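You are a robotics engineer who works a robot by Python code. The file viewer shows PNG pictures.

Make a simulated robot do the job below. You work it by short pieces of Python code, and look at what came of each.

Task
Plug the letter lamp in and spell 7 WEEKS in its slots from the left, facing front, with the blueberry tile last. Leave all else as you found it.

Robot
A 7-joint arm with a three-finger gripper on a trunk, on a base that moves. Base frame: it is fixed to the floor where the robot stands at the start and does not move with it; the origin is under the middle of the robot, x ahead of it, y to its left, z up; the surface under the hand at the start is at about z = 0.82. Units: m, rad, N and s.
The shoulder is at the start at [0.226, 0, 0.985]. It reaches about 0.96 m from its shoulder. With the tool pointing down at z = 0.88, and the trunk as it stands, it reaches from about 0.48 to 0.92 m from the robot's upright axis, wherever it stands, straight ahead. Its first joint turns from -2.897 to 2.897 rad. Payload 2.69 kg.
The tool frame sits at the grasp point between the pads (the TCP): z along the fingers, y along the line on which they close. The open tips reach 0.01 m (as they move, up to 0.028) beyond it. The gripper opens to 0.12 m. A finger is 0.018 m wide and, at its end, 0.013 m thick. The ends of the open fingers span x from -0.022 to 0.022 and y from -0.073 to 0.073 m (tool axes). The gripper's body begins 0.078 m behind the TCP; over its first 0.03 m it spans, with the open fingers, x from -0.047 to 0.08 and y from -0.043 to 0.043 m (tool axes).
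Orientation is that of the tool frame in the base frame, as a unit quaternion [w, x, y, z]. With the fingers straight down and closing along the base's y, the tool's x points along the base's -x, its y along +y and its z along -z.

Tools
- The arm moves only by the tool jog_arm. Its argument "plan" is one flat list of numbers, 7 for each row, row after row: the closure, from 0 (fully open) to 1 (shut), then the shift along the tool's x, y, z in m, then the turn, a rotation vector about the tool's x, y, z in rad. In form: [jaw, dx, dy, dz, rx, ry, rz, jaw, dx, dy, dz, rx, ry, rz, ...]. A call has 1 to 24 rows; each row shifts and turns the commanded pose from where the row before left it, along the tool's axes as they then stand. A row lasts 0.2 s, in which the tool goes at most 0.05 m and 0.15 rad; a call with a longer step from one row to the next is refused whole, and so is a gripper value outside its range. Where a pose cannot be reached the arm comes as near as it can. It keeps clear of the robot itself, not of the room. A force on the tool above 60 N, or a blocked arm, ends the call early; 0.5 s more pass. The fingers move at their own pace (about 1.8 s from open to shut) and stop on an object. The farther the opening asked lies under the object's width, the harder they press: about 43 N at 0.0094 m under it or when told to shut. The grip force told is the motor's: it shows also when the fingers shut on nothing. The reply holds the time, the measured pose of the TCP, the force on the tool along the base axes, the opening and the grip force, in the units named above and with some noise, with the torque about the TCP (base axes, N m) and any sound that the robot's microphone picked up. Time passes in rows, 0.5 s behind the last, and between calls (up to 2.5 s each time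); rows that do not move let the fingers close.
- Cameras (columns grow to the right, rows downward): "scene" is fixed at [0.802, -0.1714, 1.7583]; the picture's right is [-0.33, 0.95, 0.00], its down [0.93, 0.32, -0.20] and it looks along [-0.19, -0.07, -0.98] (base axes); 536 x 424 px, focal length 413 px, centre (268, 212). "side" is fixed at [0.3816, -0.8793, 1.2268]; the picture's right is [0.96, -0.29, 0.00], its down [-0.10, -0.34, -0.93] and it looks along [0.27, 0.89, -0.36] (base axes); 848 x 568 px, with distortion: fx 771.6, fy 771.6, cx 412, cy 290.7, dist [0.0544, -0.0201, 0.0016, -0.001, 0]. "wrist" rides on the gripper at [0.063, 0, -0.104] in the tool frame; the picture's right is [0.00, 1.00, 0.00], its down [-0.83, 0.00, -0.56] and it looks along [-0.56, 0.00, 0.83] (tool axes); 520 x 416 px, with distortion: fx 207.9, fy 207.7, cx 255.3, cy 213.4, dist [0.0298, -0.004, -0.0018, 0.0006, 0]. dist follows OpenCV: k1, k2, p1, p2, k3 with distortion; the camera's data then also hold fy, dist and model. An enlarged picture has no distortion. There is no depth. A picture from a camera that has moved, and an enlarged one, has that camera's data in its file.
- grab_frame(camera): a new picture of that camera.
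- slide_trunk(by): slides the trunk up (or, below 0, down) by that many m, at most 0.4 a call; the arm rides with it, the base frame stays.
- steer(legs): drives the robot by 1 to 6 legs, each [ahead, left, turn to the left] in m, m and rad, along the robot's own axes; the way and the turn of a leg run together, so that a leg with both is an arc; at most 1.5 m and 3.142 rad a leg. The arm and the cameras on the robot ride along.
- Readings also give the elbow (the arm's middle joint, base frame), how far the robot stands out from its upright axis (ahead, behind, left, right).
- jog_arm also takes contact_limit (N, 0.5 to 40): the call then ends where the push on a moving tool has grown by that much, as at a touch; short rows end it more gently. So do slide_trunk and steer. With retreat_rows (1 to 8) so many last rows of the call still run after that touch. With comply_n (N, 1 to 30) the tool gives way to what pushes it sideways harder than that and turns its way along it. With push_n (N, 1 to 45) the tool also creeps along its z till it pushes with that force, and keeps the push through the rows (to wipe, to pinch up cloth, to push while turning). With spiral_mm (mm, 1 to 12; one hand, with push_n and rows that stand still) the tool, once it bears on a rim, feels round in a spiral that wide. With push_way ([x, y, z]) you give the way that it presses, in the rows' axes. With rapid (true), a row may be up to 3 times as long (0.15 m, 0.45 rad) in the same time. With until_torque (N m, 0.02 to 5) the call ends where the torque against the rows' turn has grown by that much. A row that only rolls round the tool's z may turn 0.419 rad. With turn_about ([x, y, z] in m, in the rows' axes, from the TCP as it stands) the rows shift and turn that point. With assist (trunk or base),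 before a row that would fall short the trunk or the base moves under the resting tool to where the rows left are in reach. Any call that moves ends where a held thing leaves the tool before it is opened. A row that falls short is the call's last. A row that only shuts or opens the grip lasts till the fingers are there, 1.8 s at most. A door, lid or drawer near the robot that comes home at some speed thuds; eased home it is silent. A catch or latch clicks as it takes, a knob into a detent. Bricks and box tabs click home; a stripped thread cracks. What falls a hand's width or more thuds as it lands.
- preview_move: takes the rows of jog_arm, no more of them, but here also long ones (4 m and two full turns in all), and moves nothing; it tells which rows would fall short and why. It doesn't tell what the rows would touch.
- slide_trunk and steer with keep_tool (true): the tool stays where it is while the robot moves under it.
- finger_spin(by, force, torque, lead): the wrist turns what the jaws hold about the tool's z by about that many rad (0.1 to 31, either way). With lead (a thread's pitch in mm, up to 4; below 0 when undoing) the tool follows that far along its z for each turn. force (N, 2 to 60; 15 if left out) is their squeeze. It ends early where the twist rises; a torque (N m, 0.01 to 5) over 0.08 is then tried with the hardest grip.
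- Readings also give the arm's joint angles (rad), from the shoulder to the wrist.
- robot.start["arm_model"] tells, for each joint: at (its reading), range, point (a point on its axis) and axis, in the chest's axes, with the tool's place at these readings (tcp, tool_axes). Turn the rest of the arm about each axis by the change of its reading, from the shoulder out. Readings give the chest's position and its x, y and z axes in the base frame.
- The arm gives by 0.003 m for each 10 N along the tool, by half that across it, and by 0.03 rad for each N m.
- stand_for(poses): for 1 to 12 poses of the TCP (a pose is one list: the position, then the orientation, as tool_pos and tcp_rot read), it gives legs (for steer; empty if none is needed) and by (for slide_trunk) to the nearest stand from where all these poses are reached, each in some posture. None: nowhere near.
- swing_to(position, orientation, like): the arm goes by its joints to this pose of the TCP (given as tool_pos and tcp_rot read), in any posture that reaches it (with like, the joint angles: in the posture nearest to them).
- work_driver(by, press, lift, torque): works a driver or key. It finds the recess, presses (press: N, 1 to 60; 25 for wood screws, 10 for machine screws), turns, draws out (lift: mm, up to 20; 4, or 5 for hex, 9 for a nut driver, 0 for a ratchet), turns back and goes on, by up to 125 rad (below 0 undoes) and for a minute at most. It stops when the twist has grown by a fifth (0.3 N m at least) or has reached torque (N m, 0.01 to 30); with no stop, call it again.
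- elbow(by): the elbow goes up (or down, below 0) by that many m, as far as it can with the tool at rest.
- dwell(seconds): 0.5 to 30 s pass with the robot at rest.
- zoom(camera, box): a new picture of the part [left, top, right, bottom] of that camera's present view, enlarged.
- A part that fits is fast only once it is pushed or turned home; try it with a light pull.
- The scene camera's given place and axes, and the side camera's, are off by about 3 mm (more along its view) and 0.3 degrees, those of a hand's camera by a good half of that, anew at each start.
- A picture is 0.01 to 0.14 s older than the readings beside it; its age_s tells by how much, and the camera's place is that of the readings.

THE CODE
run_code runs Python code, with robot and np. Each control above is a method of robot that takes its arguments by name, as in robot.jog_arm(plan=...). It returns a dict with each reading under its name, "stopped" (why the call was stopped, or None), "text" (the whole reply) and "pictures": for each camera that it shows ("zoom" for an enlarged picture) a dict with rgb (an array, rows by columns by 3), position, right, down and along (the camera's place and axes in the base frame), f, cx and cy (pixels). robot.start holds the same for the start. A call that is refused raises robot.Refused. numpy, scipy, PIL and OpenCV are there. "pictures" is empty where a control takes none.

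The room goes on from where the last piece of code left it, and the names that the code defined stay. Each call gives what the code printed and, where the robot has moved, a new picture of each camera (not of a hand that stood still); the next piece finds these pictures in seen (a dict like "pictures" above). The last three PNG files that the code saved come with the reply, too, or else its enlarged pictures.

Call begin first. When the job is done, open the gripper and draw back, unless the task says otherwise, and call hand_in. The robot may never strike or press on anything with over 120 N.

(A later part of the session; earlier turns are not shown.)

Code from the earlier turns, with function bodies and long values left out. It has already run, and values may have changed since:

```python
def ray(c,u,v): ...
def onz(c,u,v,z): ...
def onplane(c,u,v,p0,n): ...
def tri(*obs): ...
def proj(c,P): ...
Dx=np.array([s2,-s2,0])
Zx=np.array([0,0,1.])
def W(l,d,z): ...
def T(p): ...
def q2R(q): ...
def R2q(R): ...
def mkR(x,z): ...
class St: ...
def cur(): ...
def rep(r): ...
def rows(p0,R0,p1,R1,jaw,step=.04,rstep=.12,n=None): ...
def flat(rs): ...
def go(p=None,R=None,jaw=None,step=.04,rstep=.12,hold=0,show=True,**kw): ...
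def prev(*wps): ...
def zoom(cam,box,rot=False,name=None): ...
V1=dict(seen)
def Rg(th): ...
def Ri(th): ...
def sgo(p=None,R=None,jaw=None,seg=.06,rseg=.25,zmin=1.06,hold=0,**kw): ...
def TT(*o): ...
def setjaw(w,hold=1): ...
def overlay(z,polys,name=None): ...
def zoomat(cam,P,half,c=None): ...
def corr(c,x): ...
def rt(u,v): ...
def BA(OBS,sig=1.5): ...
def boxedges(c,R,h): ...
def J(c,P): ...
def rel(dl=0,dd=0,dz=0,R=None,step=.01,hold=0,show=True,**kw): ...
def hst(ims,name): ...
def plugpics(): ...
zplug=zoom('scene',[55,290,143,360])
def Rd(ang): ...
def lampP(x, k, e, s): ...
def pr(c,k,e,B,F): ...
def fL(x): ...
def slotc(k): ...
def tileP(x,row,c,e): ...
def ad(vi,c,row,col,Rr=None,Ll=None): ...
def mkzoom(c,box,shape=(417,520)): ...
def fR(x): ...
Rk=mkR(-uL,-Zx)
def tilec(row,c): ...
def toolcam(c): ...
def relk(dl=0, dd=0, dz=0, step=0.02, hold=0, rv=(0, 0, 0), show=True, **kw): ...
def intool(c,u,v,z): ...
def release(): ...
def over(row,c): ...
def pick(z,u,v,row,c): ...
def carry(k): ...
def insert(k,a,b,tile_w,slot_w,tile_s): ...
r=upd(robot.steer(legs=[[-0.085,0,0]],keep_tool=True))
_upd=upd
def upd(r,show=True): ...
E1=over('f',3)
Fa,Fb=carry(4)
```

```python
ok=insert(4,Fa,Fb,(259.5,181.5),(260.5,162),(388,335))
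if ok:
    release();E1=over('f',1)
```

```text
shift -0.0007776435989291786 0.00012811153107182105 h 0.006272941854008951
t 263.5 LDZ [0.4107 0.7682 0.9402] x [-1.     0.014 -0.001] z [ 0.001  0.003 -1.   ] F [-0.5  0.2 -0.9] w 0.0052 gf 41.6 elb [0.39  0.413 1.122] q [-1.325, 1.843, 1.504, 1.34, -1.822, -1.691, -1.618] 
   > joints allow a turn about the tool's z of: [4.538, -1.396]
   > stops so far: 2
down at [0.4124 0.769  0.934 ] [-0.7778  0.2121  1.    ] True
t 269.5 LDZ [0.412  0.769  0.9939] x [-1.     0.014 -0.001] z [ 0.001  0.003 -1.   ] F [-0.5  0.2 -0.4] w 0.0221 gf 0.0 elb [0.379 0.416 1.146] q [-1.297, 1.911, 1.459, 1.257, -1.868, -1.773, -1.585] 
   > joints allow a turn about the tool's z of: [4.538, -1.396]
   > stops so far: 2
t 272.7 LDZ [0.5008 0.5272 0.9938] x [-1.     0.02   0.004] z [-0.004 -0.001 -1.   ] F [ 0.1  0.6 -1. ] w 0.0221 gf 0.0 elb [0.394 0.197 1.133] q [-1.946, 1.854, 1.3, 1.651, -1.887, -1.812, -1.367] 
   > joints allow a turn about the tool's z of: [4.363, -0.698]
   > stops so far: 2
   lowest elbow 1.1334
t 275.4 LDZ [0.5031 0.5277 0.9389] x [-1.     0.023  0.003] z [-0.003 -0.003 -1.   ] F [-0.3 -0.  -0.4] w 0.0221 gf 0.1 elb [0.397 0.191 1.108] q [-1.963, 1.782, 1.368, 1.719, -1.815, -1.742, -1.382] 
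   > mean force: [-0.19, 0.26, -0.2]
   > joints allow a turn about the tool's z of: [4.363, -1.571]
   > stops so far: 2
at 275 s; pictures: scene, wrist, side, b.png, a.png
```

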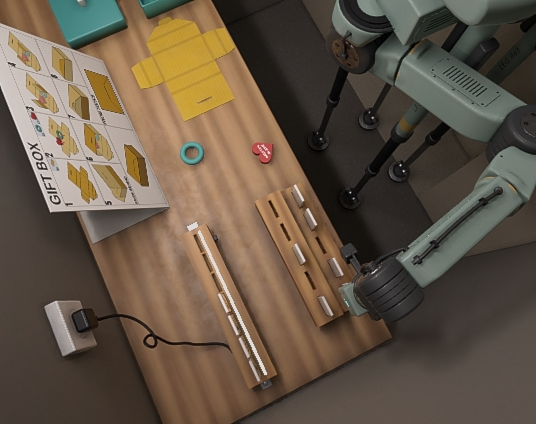

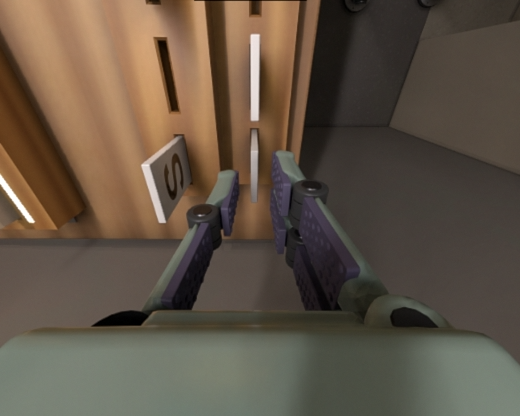

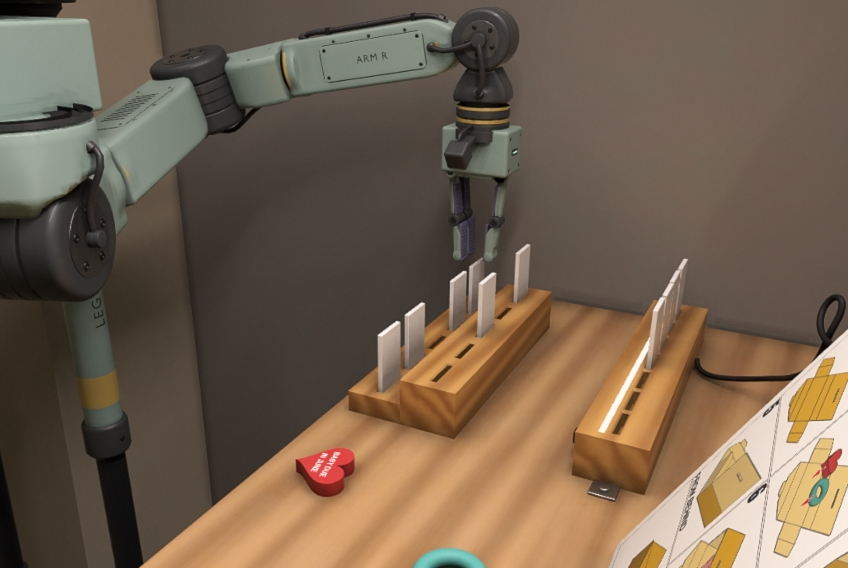

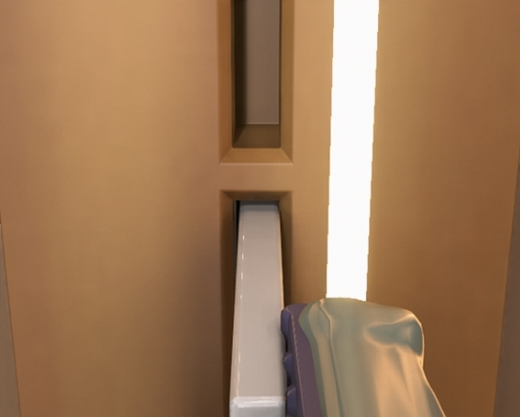

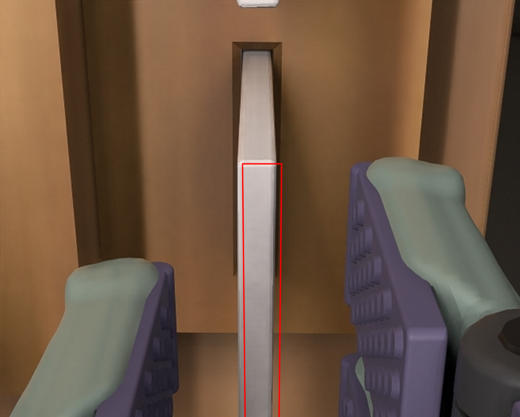

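```python
pick(E1,257,161,'f',1)
Fa,Fb=carry(5)
```

```text
tile offset 0.0005118756734077377 -0.00028451336921641164 0.03330882973839999
t 279.7 LDZ [0.5037 0.5271 0.9119] x [-1.     0.022 -0.004] z [ 0.004 -0.    -1.   ] F [ 1.  -0.3 -0.4] w 0.0052 gf 41.7 elb [0.397 0.186 1.095] q [-1.974, 1.759, 1.408, 1.754, -1.784, -1.693, -1.391] 
   > mean force: [0.04, 0.01, 0.18]
   > joints allow a turn about the tool's z of: [4.363, -1.571]
   > stops so far: 2
t 282.4 LDZ [0.5037 0.5286 1.0402] x [-1.     0.022 -0.004] z [ 0.004 -0.    -1.   ] F [-1.   0.4  0.3] w 0.0052 gf 41.3 elb [0.385 0.208 1.158] q [-1.923, 1.918, 1.251, 1.564, -1.929, -1.873, -1.335] 
   > joints allow a turn about the tool's z of: [4.363, -0.175]
   > stops so far: 2
t 286.2 LDZ [0.3635 0.7698 1.0396] x [-1.     0.012  0.001] z [-0.001 -0.003 -1.   ] F [0.9 0.5 0.4] w 0.0052 gf 41.6 elb [0.365 0.425 1.169] q [-1.265, 1.977, 1.4, 1.29, -1.929, -1.836, -1.682] 
   > joints allow a turn about the tool's z of: [4.712, -1.222]
   > stops so far: 2
   lowest elbow 1.165
t 288.6 LDZ [0.3618 0.7683 0.9563] x [-1.     0.009  0.   ] z [-0.     0.006 -1.   ] F [-0.  -0.1 -0.8] w 0.0052 gf 41.6 elb [0.387 0.411 1.134] q [-1.318, 1.864, 1.457, 1.452, -1.848, -1.705, -1.744] 
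   > mean force: [0.23, 0.11, -0.03]
   > joints allow a turn about the tool's z of: [4.712, -1.222]
   > stops so far: 2
at 289 s; pictures: scene, wrist, side, 372_zoom.png, 373_zoom.png
```

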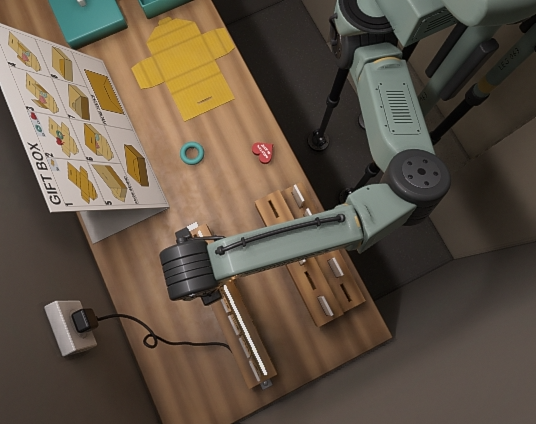

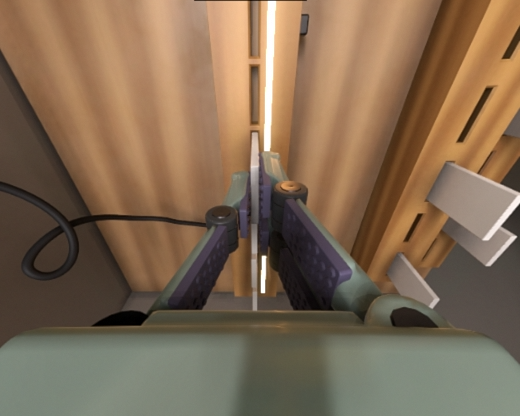

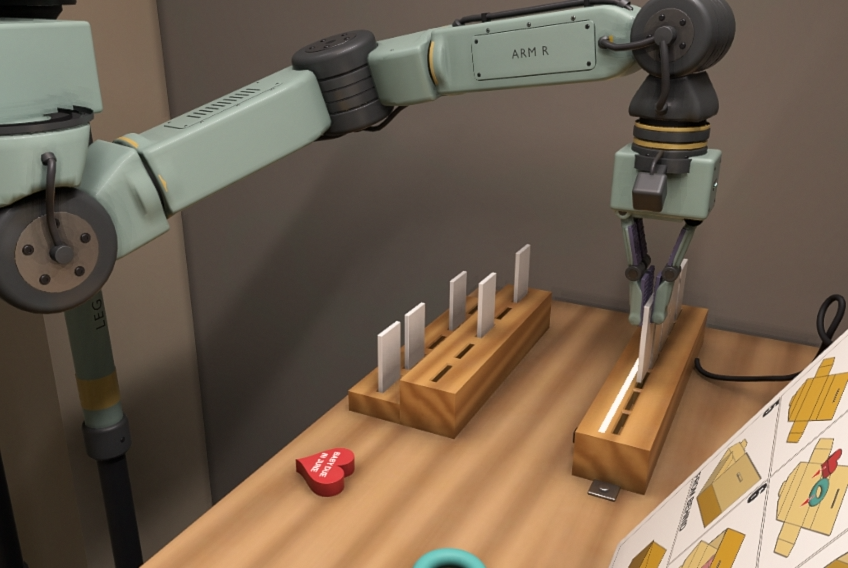

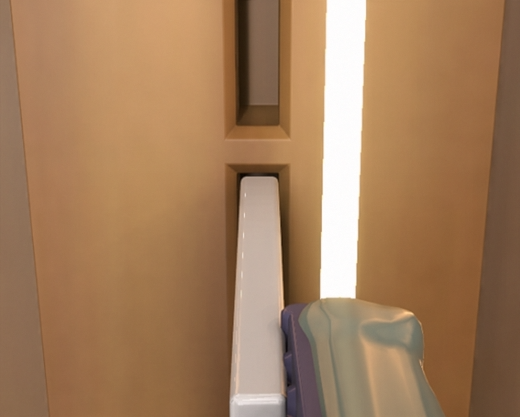

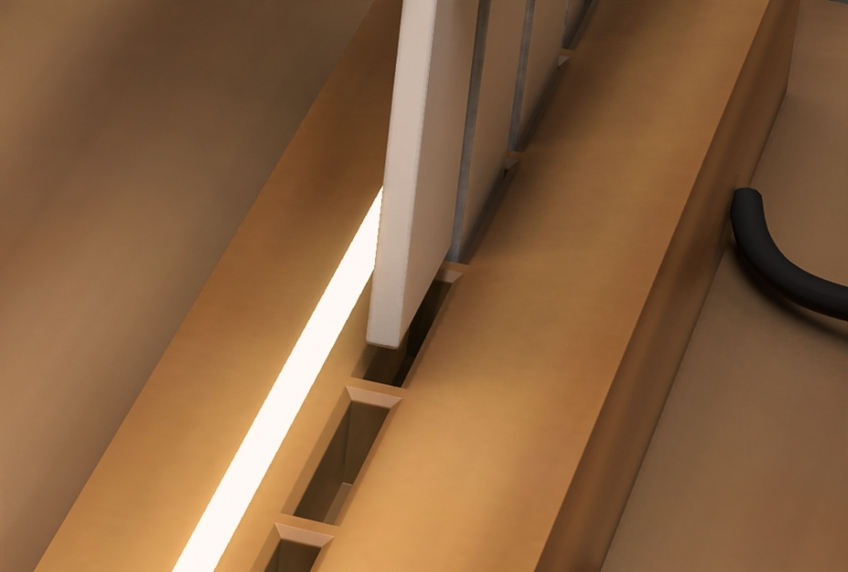

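```python
ok=insert(5,Fa,Fb,(259.5,177),(258,165),(382,345))
if ok:
    release();E1=over('b',1)
```

```text
shift -0.0016393105729398325 -0.0002132192769706443 h 0.005808000007519909
t 291.3 LDZ [0.3644 0.771  0.9409] x [-1.     0.009 -0.001] z [ 0.001  0.007 -1.   ] F [ 0.8 -0.2  0.3] w 0.0052 gf 41.6 elb [0.389 0.41  1.123] q [-1.323, 1.84, 1.471, 1.468, -1.826, -1.688, -1.749] 
   > joints allow a turn about the tool's z of: [4.712, -1.222]
   > stops so far: 2
down at [0.3648 0.7695 0.9352] [-0.5657 -0.2828  0.8   ] True
t 296.7 LDZ [0.3638 0.77   0.9951] x [-1.     0.014 -0.002] z [ 0.002  0.005 -1.   ] F [-0.1  0.1  0.3] w 0.0216 gf 0.0 elb [0.378 0.414 1.15 ] q [-1.3, 1.906, 1.414, 1.386, -1.874, -1.77, -1.717] 
   > joints allow a turn about the tool's z of: [4.712, -1.222]
   > stops so far: 2
t 299.1 LDZ [0.5017 0.5875 0.9941] x [-1.    0.02 -0.  ] z [ 0.  0. -1.] F [-0.2 -0.2  1. ] w 0.0216 gf 0.1 elb [0.399 0.251 1.135] q [-1.78, 1.859, 1.33, 1.527, -1.857, -1.815, -1.398] 
   > joints allow a turn about the tool's z of: [4.363, -1.222]
   > stops so far: 2
   lowest elbow 1.1346
t 300.7 LDZ [0.5029 0.5862 0.9659] x [-1.     0.02  -0.003] z [ 0.003 -0.001 -1.   ] F [-0.3 -0.  -0.4] w 0.0216 gf 0.0 elb [0.404 0.249 1.118] q [-1.792, 1.815, 1.354, 1.571, -1.819, -1.784, -1.412] 
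   > mean force: [-0.1, 0.25, -0.28]
   > joints allow a turn about the tool's z of: [4.363, -1.571]
   > stops so far: 2
at 301 s; pictures: scene, wrist, side, b.png, a.png
```

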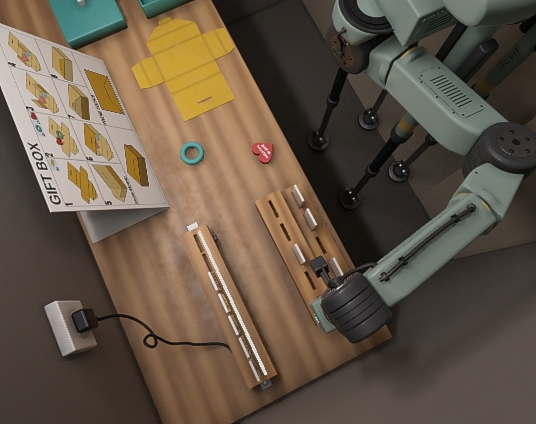

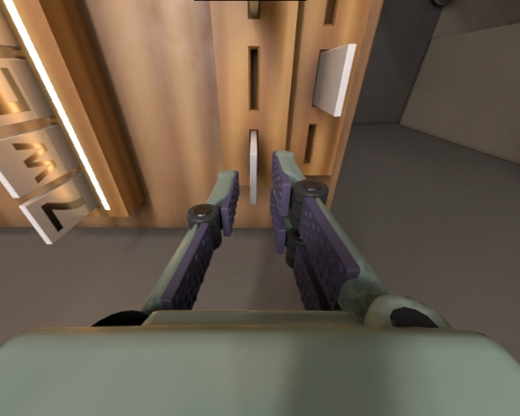

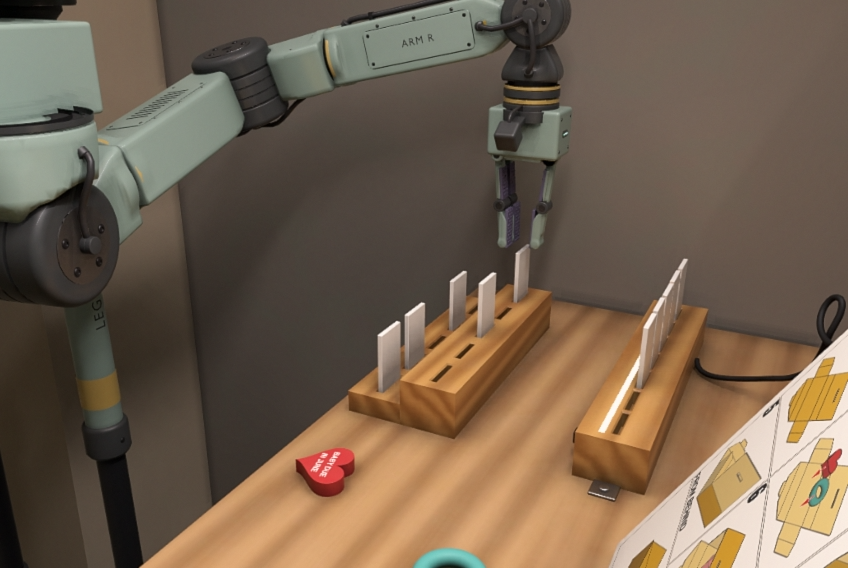

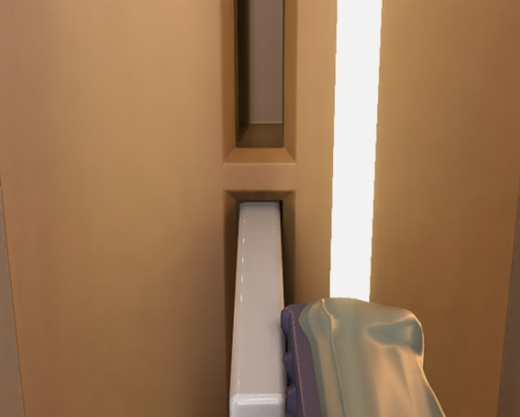

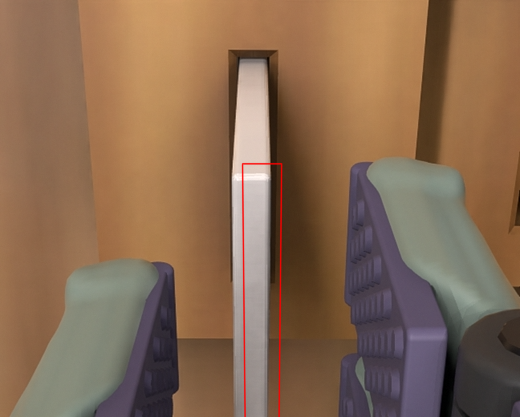

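```python
pick(E1,251.5,175,'b',1)
Fa,Fb=carry(6)
```

```text
tile offset -0.0012772035284977813 -0.0009924855899853945 0.033284268232097625
t 305.2 LDZ [0.505  0.5869 0.9393] x [-1.     0.02  -0.001] z [ 0.    -0.006 -1.   ] F [-0.2  0.1 -0.1] w 0.0052 gf 41.5 elb [0.412 0.248 1.108] q [-1.798, 1.789, 1.395, 1.595, -1.794, -1.742, -1.417] 
   > mean force: [-0.28, -0.1, 0.1]
   > joints allow a turn about the tool's z of: [4.363, -1.571]
   > stops so far: 2
t 307.8 LDZ [0.5052 0.5876 1.0424] x [-1.     0.02  -0.001] z [ 0.    -0.006 -1.   ] F [ 0.2  0.8 -0.1] w 0.0052 gf 41.6 elb [0.396 0.266 1.152] q [-1.745, 1.916, 1.279, 1.429, -1.887, -1.895, -1.367] 
   > joints allow a turn about the tool's z of: [4.363, -0.349]
   > stops so far: 2
t 311.0 LDZ [0.3164 0.7718 1.0422] x [-1.     0.018  0.001] z [-0.001 -0.003 -1.   ] F [ 0.6 -0.2  0.6] w 0.0052 gf 41.2 elb [0.362 0.427 1.175] q [-1.255, 1.99, 1.377, 1.396, -1.963, -1.817, -1.812] 
   > joints allow a turn about the tool's z of: [4.887, -0.873]
   > stops so far: 2
   lowest elbow 1.1628
t 313.2 LDZ [0.3164 0.7703 0.9592] x [-1.     0.018  0.001] z [-0.001  0.002 -1.   ] F [-0.4 -0.1 -0.5] w 0.0052 gf 41.6 elb [0.38  0.419 1.141] q [-1.293, 1.878, 1.447, 1.539, -1.878, -1.7, -1.866] 
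   > mean force: [0.44, 0.17, -0.47]
   > joints allow a turn about the tool's z of: [4.887, -1.047]
   > stops so far: 2
at 313 s; pictures: scene, wrist, side, 398_zoom.png, 399_zoom.png
```

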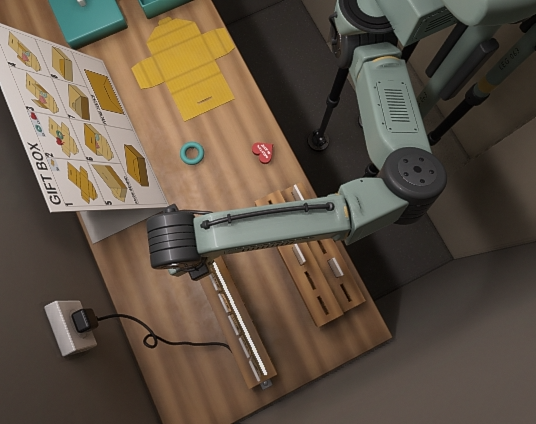

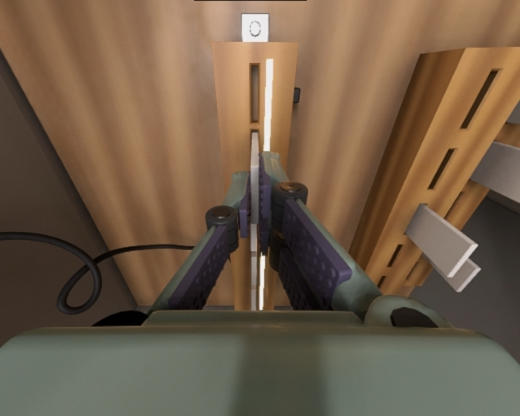

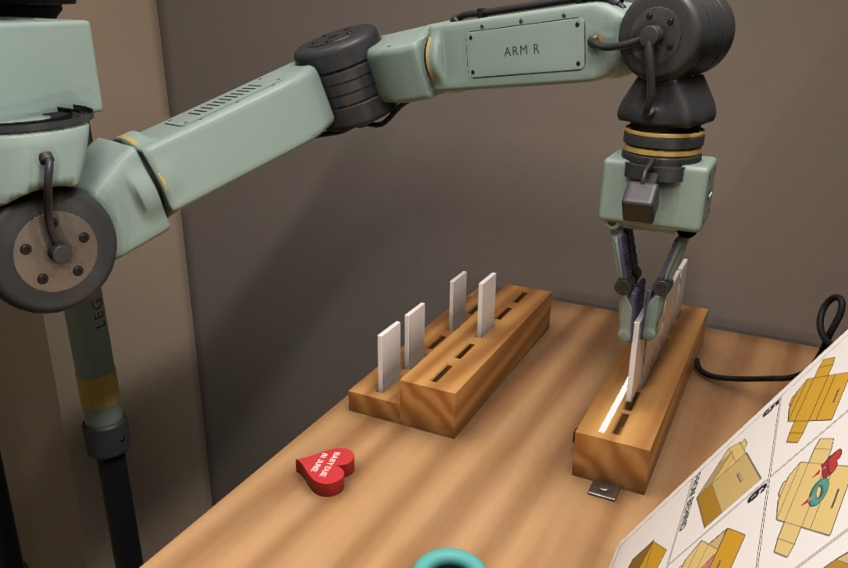

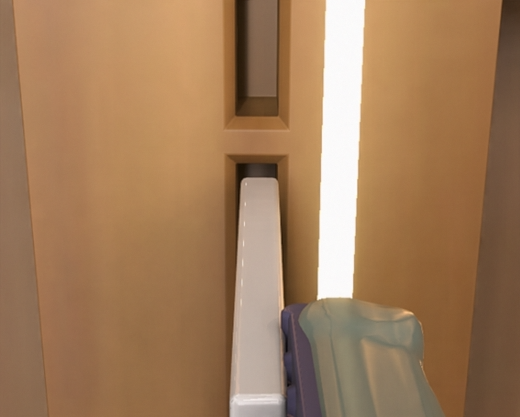

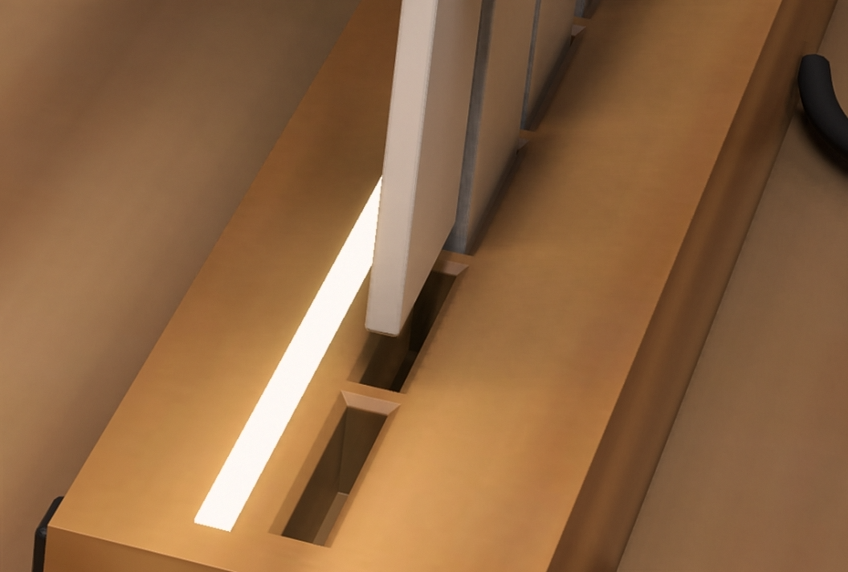

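```python
ok=insert(6,Fa,Fb,(259.5,178),(256.5,155),(382,332))
if ok:
    release();E1=over('f',4)
```

```text
shift -0.0007634129189135544 -0.0004247182510139335 h 0.008398725956274666
t 315.7 LDZ [0.3175 0.7717 0.9401] x [-1.     0.018 -0.001] z [ 0.001 -0.002 -1.   ] F [-0.4 -0.9  0.4] w 0.0052 gf 41.6 elb [0.382 0.416 1.132] q [-1.3, 1.868, 1.477, 1.56, -1.868, -1.665, -1.869] 
   > joints allow a turn about the tool's z of: [4.887, -1.047]
   > stops so far: 2
down at [0.3179 0.7715 0.9344] [ 1.1314 -0.1414 -0.2   ] True
t 321.0 LDZ [0.3172 0.7724 0.9962] x [-1.    0.02 -0.  ] z [ 0.  0. -1.] F [-0.2 -0.2 -0.2] w 0.0218 gf 0.1 elb [0.375 0.423 1.154] q [-1.276, 1.934, 1.417, 1.477, -1.922, -1.747, -1.84] 
   > joints allow a turn about the tool's z of: [4.887, -1.222]
   > stops so far: 2
t 324.0 LDZ [0.3291 0.5288 0.9973] x [-1.     0.018  0.   ] z [-0.    -0.004 -1.   ] F [-0.5 -0.6  0.1] w 0.0218 gf 0.0 elb [0.386 0.187 1.133] q [-1.974, 1.843, 1.11, 2.121, -2.053, -1.803, -1.847] 
   > joints allow a turn about the tool's z of: [4.887, -0.349]
   > stops so far: 2
   lowest elbow 1.1332
t 326.8 LDZ [0.3287 0.5304 0.9383] x [-1.     0.02   0.004] z [-0.004 -0.001 -1.   ] F [ 0.1 -1.1 -0.5] w 0.0218 gf 0.0 elb [0.394 0.182 1.109] q [-1.983, 1.78, 1.23, 2.203, -1.948, -1.714, -1.862] 
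   > mean force: [0.12, -0.02, -0.54]
   > joints allow a turn about the tool's z of: [4.887, -0.873]
   > stops so far: 2
at 327 s; pictures: scene, wrist, side, b.png, a.png
```

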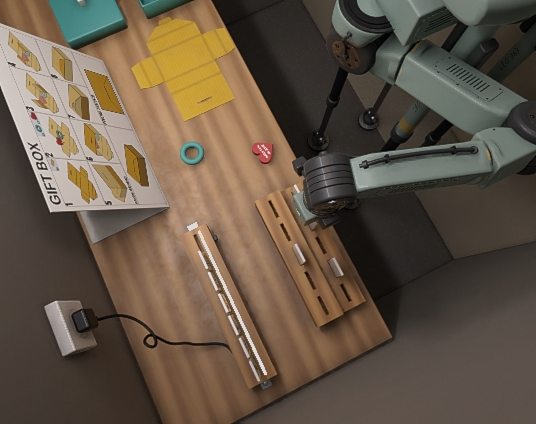

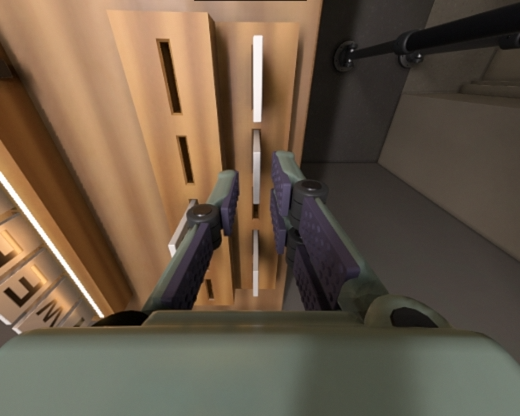

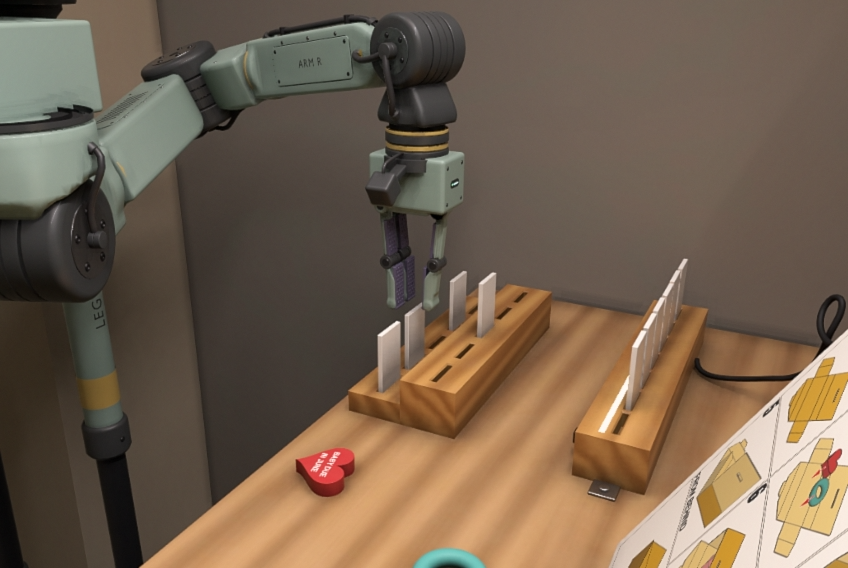

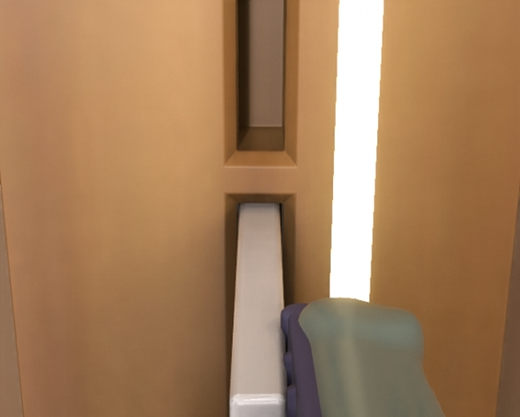

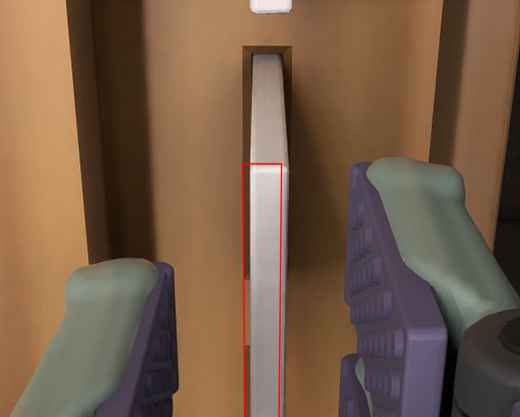

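```python
pick(E1,269.5,167,'f',4)
Fa,Fb=carry(7)
```

```text
tile offset -6.606963696554127e-05 0.0013025523363149436 0.03270882973840006
t 331.1 LDZ [0.3295 0.5296 0.9111] x [-1.     0.02   0.004] z [-0.004 -0.001 -1.   ] F [-0.2 -0.1 -0.1] w 0.0053 gf 40.7 elb [0.395 0.178 1.093] q [-1.991, 1.74, 1.285, 2.238, -1.887, -1.686, -1.869] 
   > mean force: [0.41, -0.1, -0.01]
   > joints allow a turn about the tool's z of: [4.887, -1.047]
   > stops so far: 2
t 333.8 LDZ [0.3294 0.5303 1.0425] x [-1.     0.02   0.003] z [-0.003 -0.003 -1.   ] F [ 0.9  0.1 -0.3] w 0.0053 gf 41.8 elb [0.378 0.192 1.158] q [-1.962, 1.906, 1.042, 2.035, -2.133, -1.855, -1.827] 
   > joints allow a turn about the tool's z of: [4.887, 0.0]
   > stops so far: 2
t 337.0 LDZ [0.271  0.7722 1.0399] x [-1.     0.011 -0.004] z [ 0.004  0.002 -1.   ] F [-0.1 -0.4 -0.4] w 0.0053 gf 40.9 elb [0.358 0.434 1.172] q [-1.227, 1.984, 1.344, 1.489, -1.972, -1.812, -1.93] 
   > joints allow a turn about the tool's z of: [4.887, -1.047]
   > stops so far: 2
   lowest elbow 1.172
t 339.9 LDZ [0.2695 0.7707 0.9588] x [-1.     0.02  -0.005] z [ 0.005  0.004 -1.   ] F [-0.4  0.5 -0.5] w 0.0053 gf 41.3 elb [0.374 0.43  1.136] q [-1.26, 1.88, 1.422, 1.627, -1.885, -1.695, -1.991] 
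   > mean force: [-0.09, 0.06, -0.05]
   > joints allow a turn about the tool's z of: [5.061, -1.047]
   > stops so far: 2
at 340 s; pictures: scene, wrist, side, 425_zoom.png, 426_zoom.png
```

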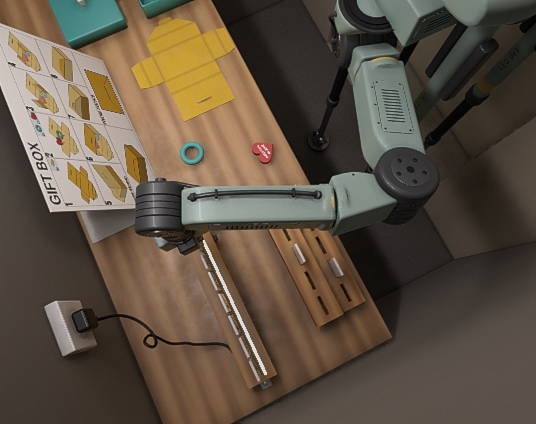

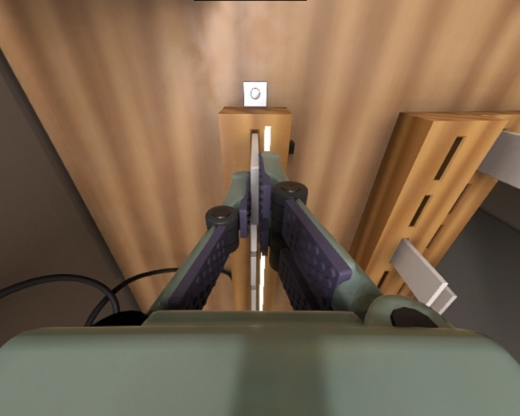

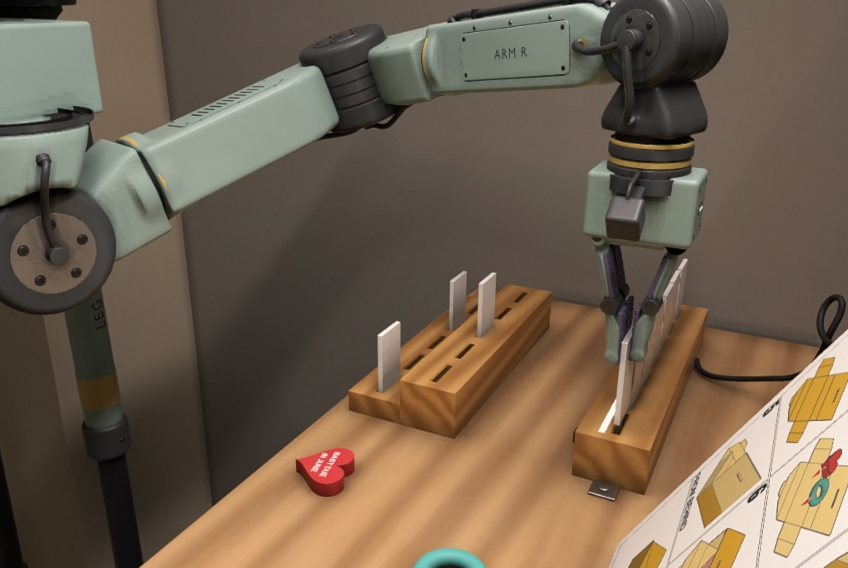

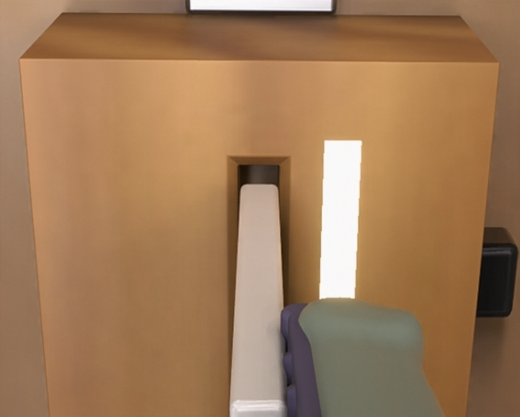

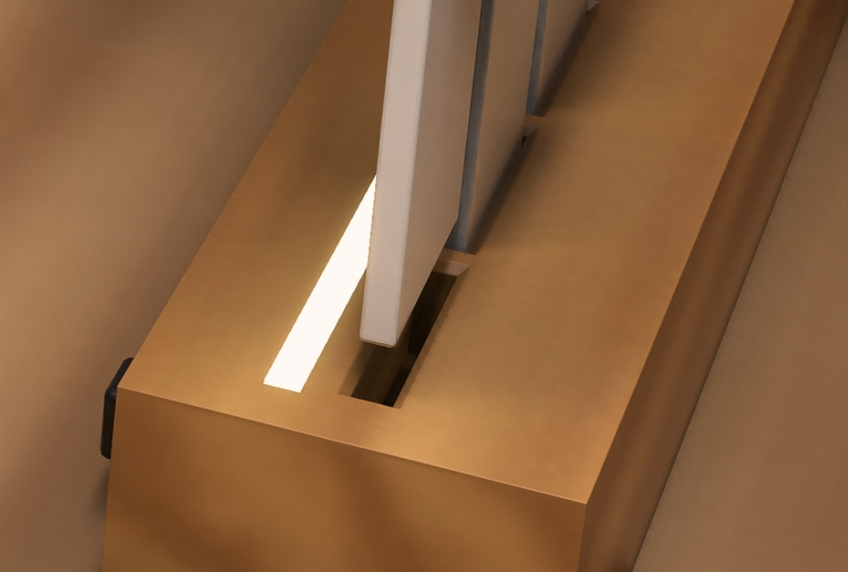

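```python
ok=insert(7,Fa,Fb,(259.5,184),(259.5,156),(377,344))
if ok:
    release()
    sgo(W(.33,.68,1.03),Rk,seg=.12,zmin=1.07)
    setjaw(.12)
    Rv=mkR(-Dx,-Zx+.25*Dx)
    sgo(W(.41,.62,1.0),Rv,seg=.12,rseg=.4,zmin=1.07,hold=2)
    zf=zoom('wrist',[130,130,380,330],True,'a.png')
```

```text
shift -0.00012889981247263954 -1.1036580846401e-05 h 0.0083967524975046
t 342.5 LDZ [0.269  0.7705 0.9386] x [-1.     0.02  -0.006] z [ 0.006  0.002 -1.   ] F [0.  0.6 0.8] w 0.0053 gf 41.1 elb [0.379 0.43  1.126] q [-1.264, 1.854, 1.44, 1.648, -1.859, -1.674, -2.0] 
   > joints allow a turn about the tool's z of: [4.887, -1.047]
   > stops so far: 2
down at [0.2696 0.7714 0.9342] [0.5657 0.7071 0.9   ] True
t 347.9 LDZ [0.2705 0.7713 0.9936] x [-1.     0.02  -0.005] z [ 0.005  0.004 -1.   ] F [-0.5  0.9 -1.5] w 0.0221 gf 0.2 elb [0.372 0.43  1.152] q [-1.25, 1.913, 1.372, 1.576, -1.915, -1.756, -1.976] 
   > joints allow a turn about the tool's z of: [4.887, -1.047]
   > stops so far: 2
t 349.0 LDZ [0.3289 0.6798 1.0309] x [-1.     0.018  0.003] z [-0.003  0.001 -1.   ] F [ 0.4 -0.4 -0.2] w 0.0221 gf 0.1 elb [0.393 0.341 1.154] q [-1.525, 1.92, 1.23, 1.698, -1.977, -1.84, -1.869] 
   > joints allow a turn about the tool's z of: [4.887, -0.175]
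   > stops so far: 2
   lowest elbow 1.1544
t 355.9 LDZ [0.4111 0.6215 0.9998] x [ 0.005 -0.971 -0.239] z [-0.001  0.239 -0.971] F [-0.6 -0.5  0.6] w 0.1194 gf 0.1 elb [0.413 0.233 1.086] q [-1.822, 1.696, 1.119, 1.857, -1.81, -1.721, -0.096] 
   > mean force: [0.17, 0.44, -0.21]
   > joints allow a turn about the tool's z of: [3.142, -2.443]
   > stops so far: 2
   lowest elbow 1.0861
at 356 s; pictures: scene, wrist, side, b.png, a.png
```

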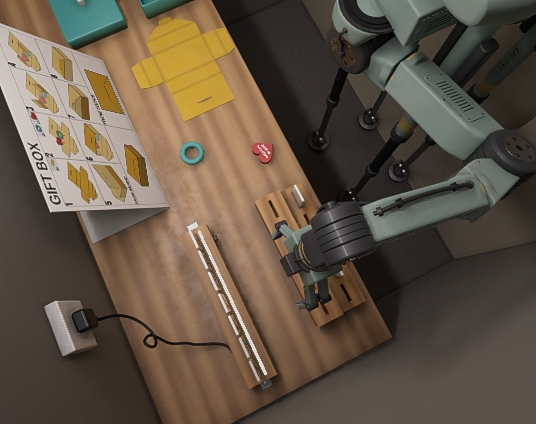

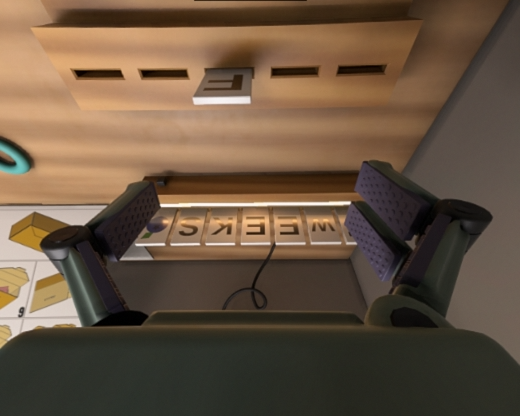

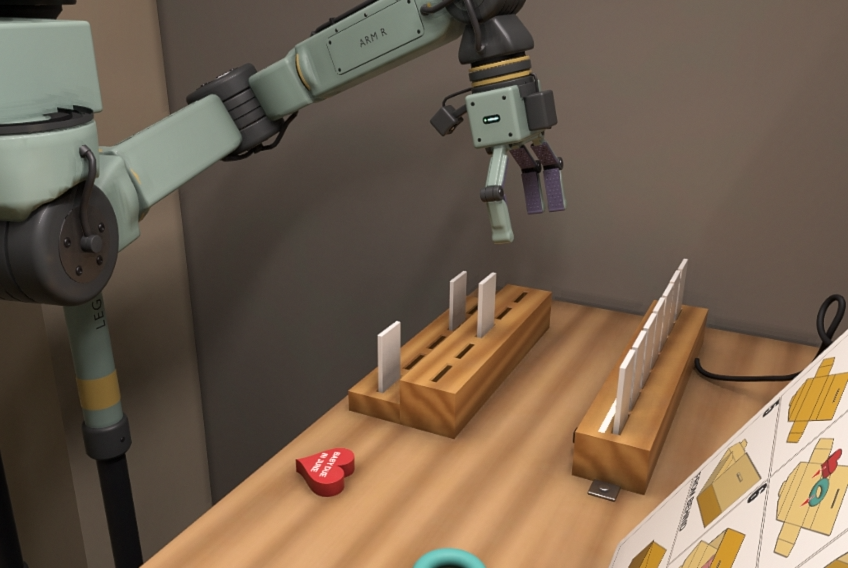

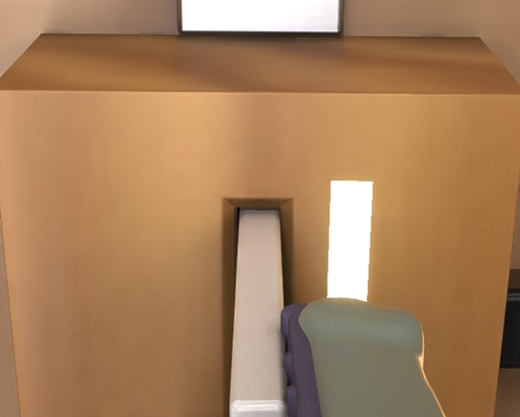

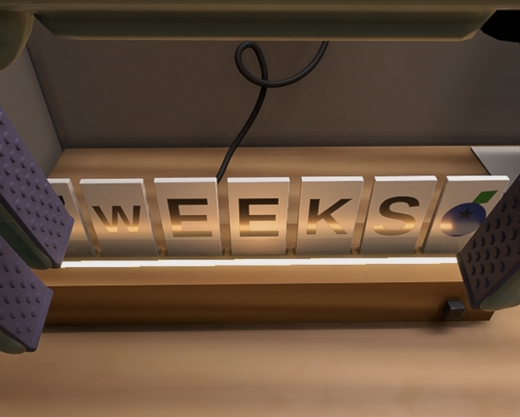

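```python
sgo(W(.41,.52,1.04),Rv,seg=.06,zmin=1.07,hold=2)
robot.dwell(seconds=3)
zf=zoom('wrist',[150,180,360,320],True,'a.png')
zp=zoom('scene',[55,290,143,360]);hst([zplug['rgb'],zp['rgb']],'b.png')
now=robot.grab_frame(camera='scene')['pictures']['scene']
d=np.abs(now['rgb'].astype(int)-V1['scene']['rgb'].astype(int)).max(2)
hst([now['rgb'],np.repeat(np.clip(d*3,0,255).astype(np.uint8)[...,None],3,2)],'c.png')
```

```text
t 358.2 LDZ [0.4108 0.5195 1.0406] x [ 0.001 -0.971 -0.24 ] z [ 0.003  0.24  -0.971] F [-0.6 -0.1  0. ] w 0.1194 gf 0.2 elb [0.376 0.144 1.102] q [-2.082, 1.731, 0.995, 1.963, -1.969, -1.78, -0.012] 
   > mean force: [-0.68, 0.91, -0.24]
   > joints allow a turn about the tool's z of: [2.967, 0.0]
   > stops so far: 2
   lowest elbow 1.0981
at 361 s; pictures: scene, wrist, side, a.png, b.png, c.png
```

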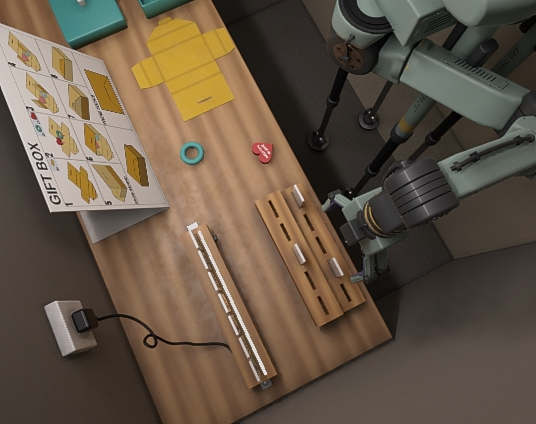

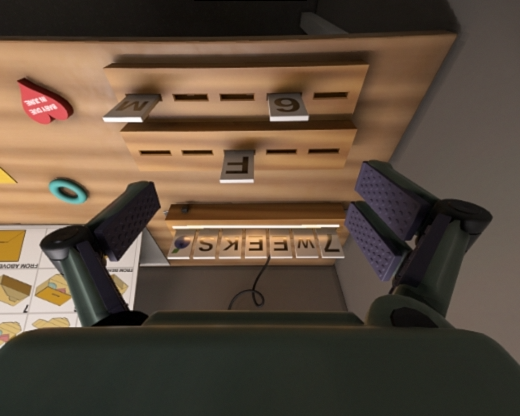

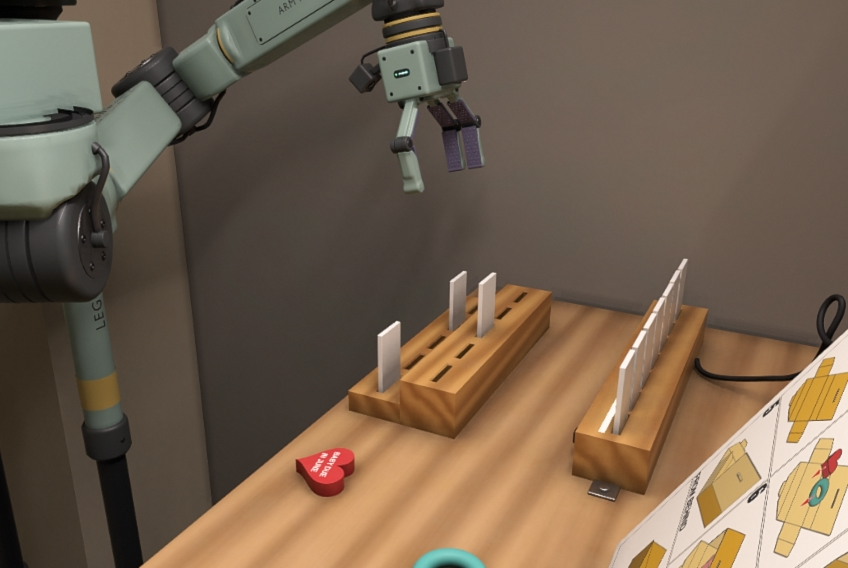

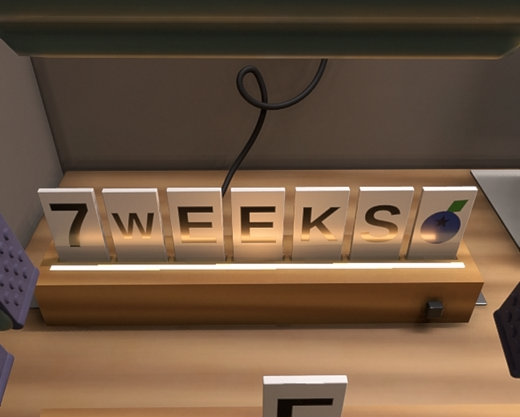

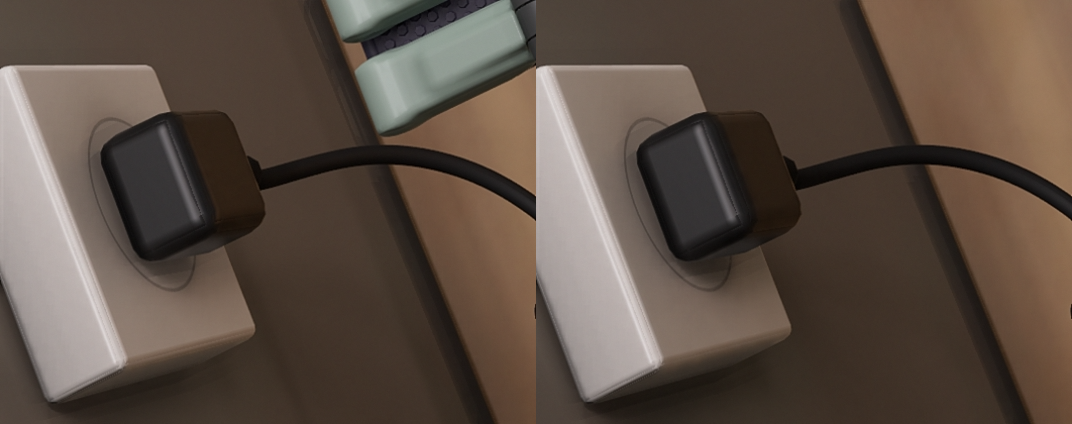

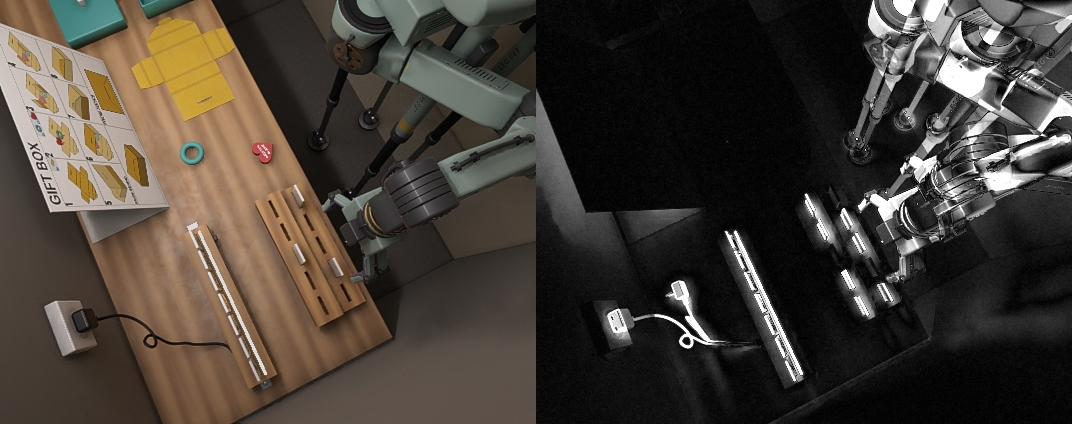

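Request:
hand_in()

```text
Handed in.
```

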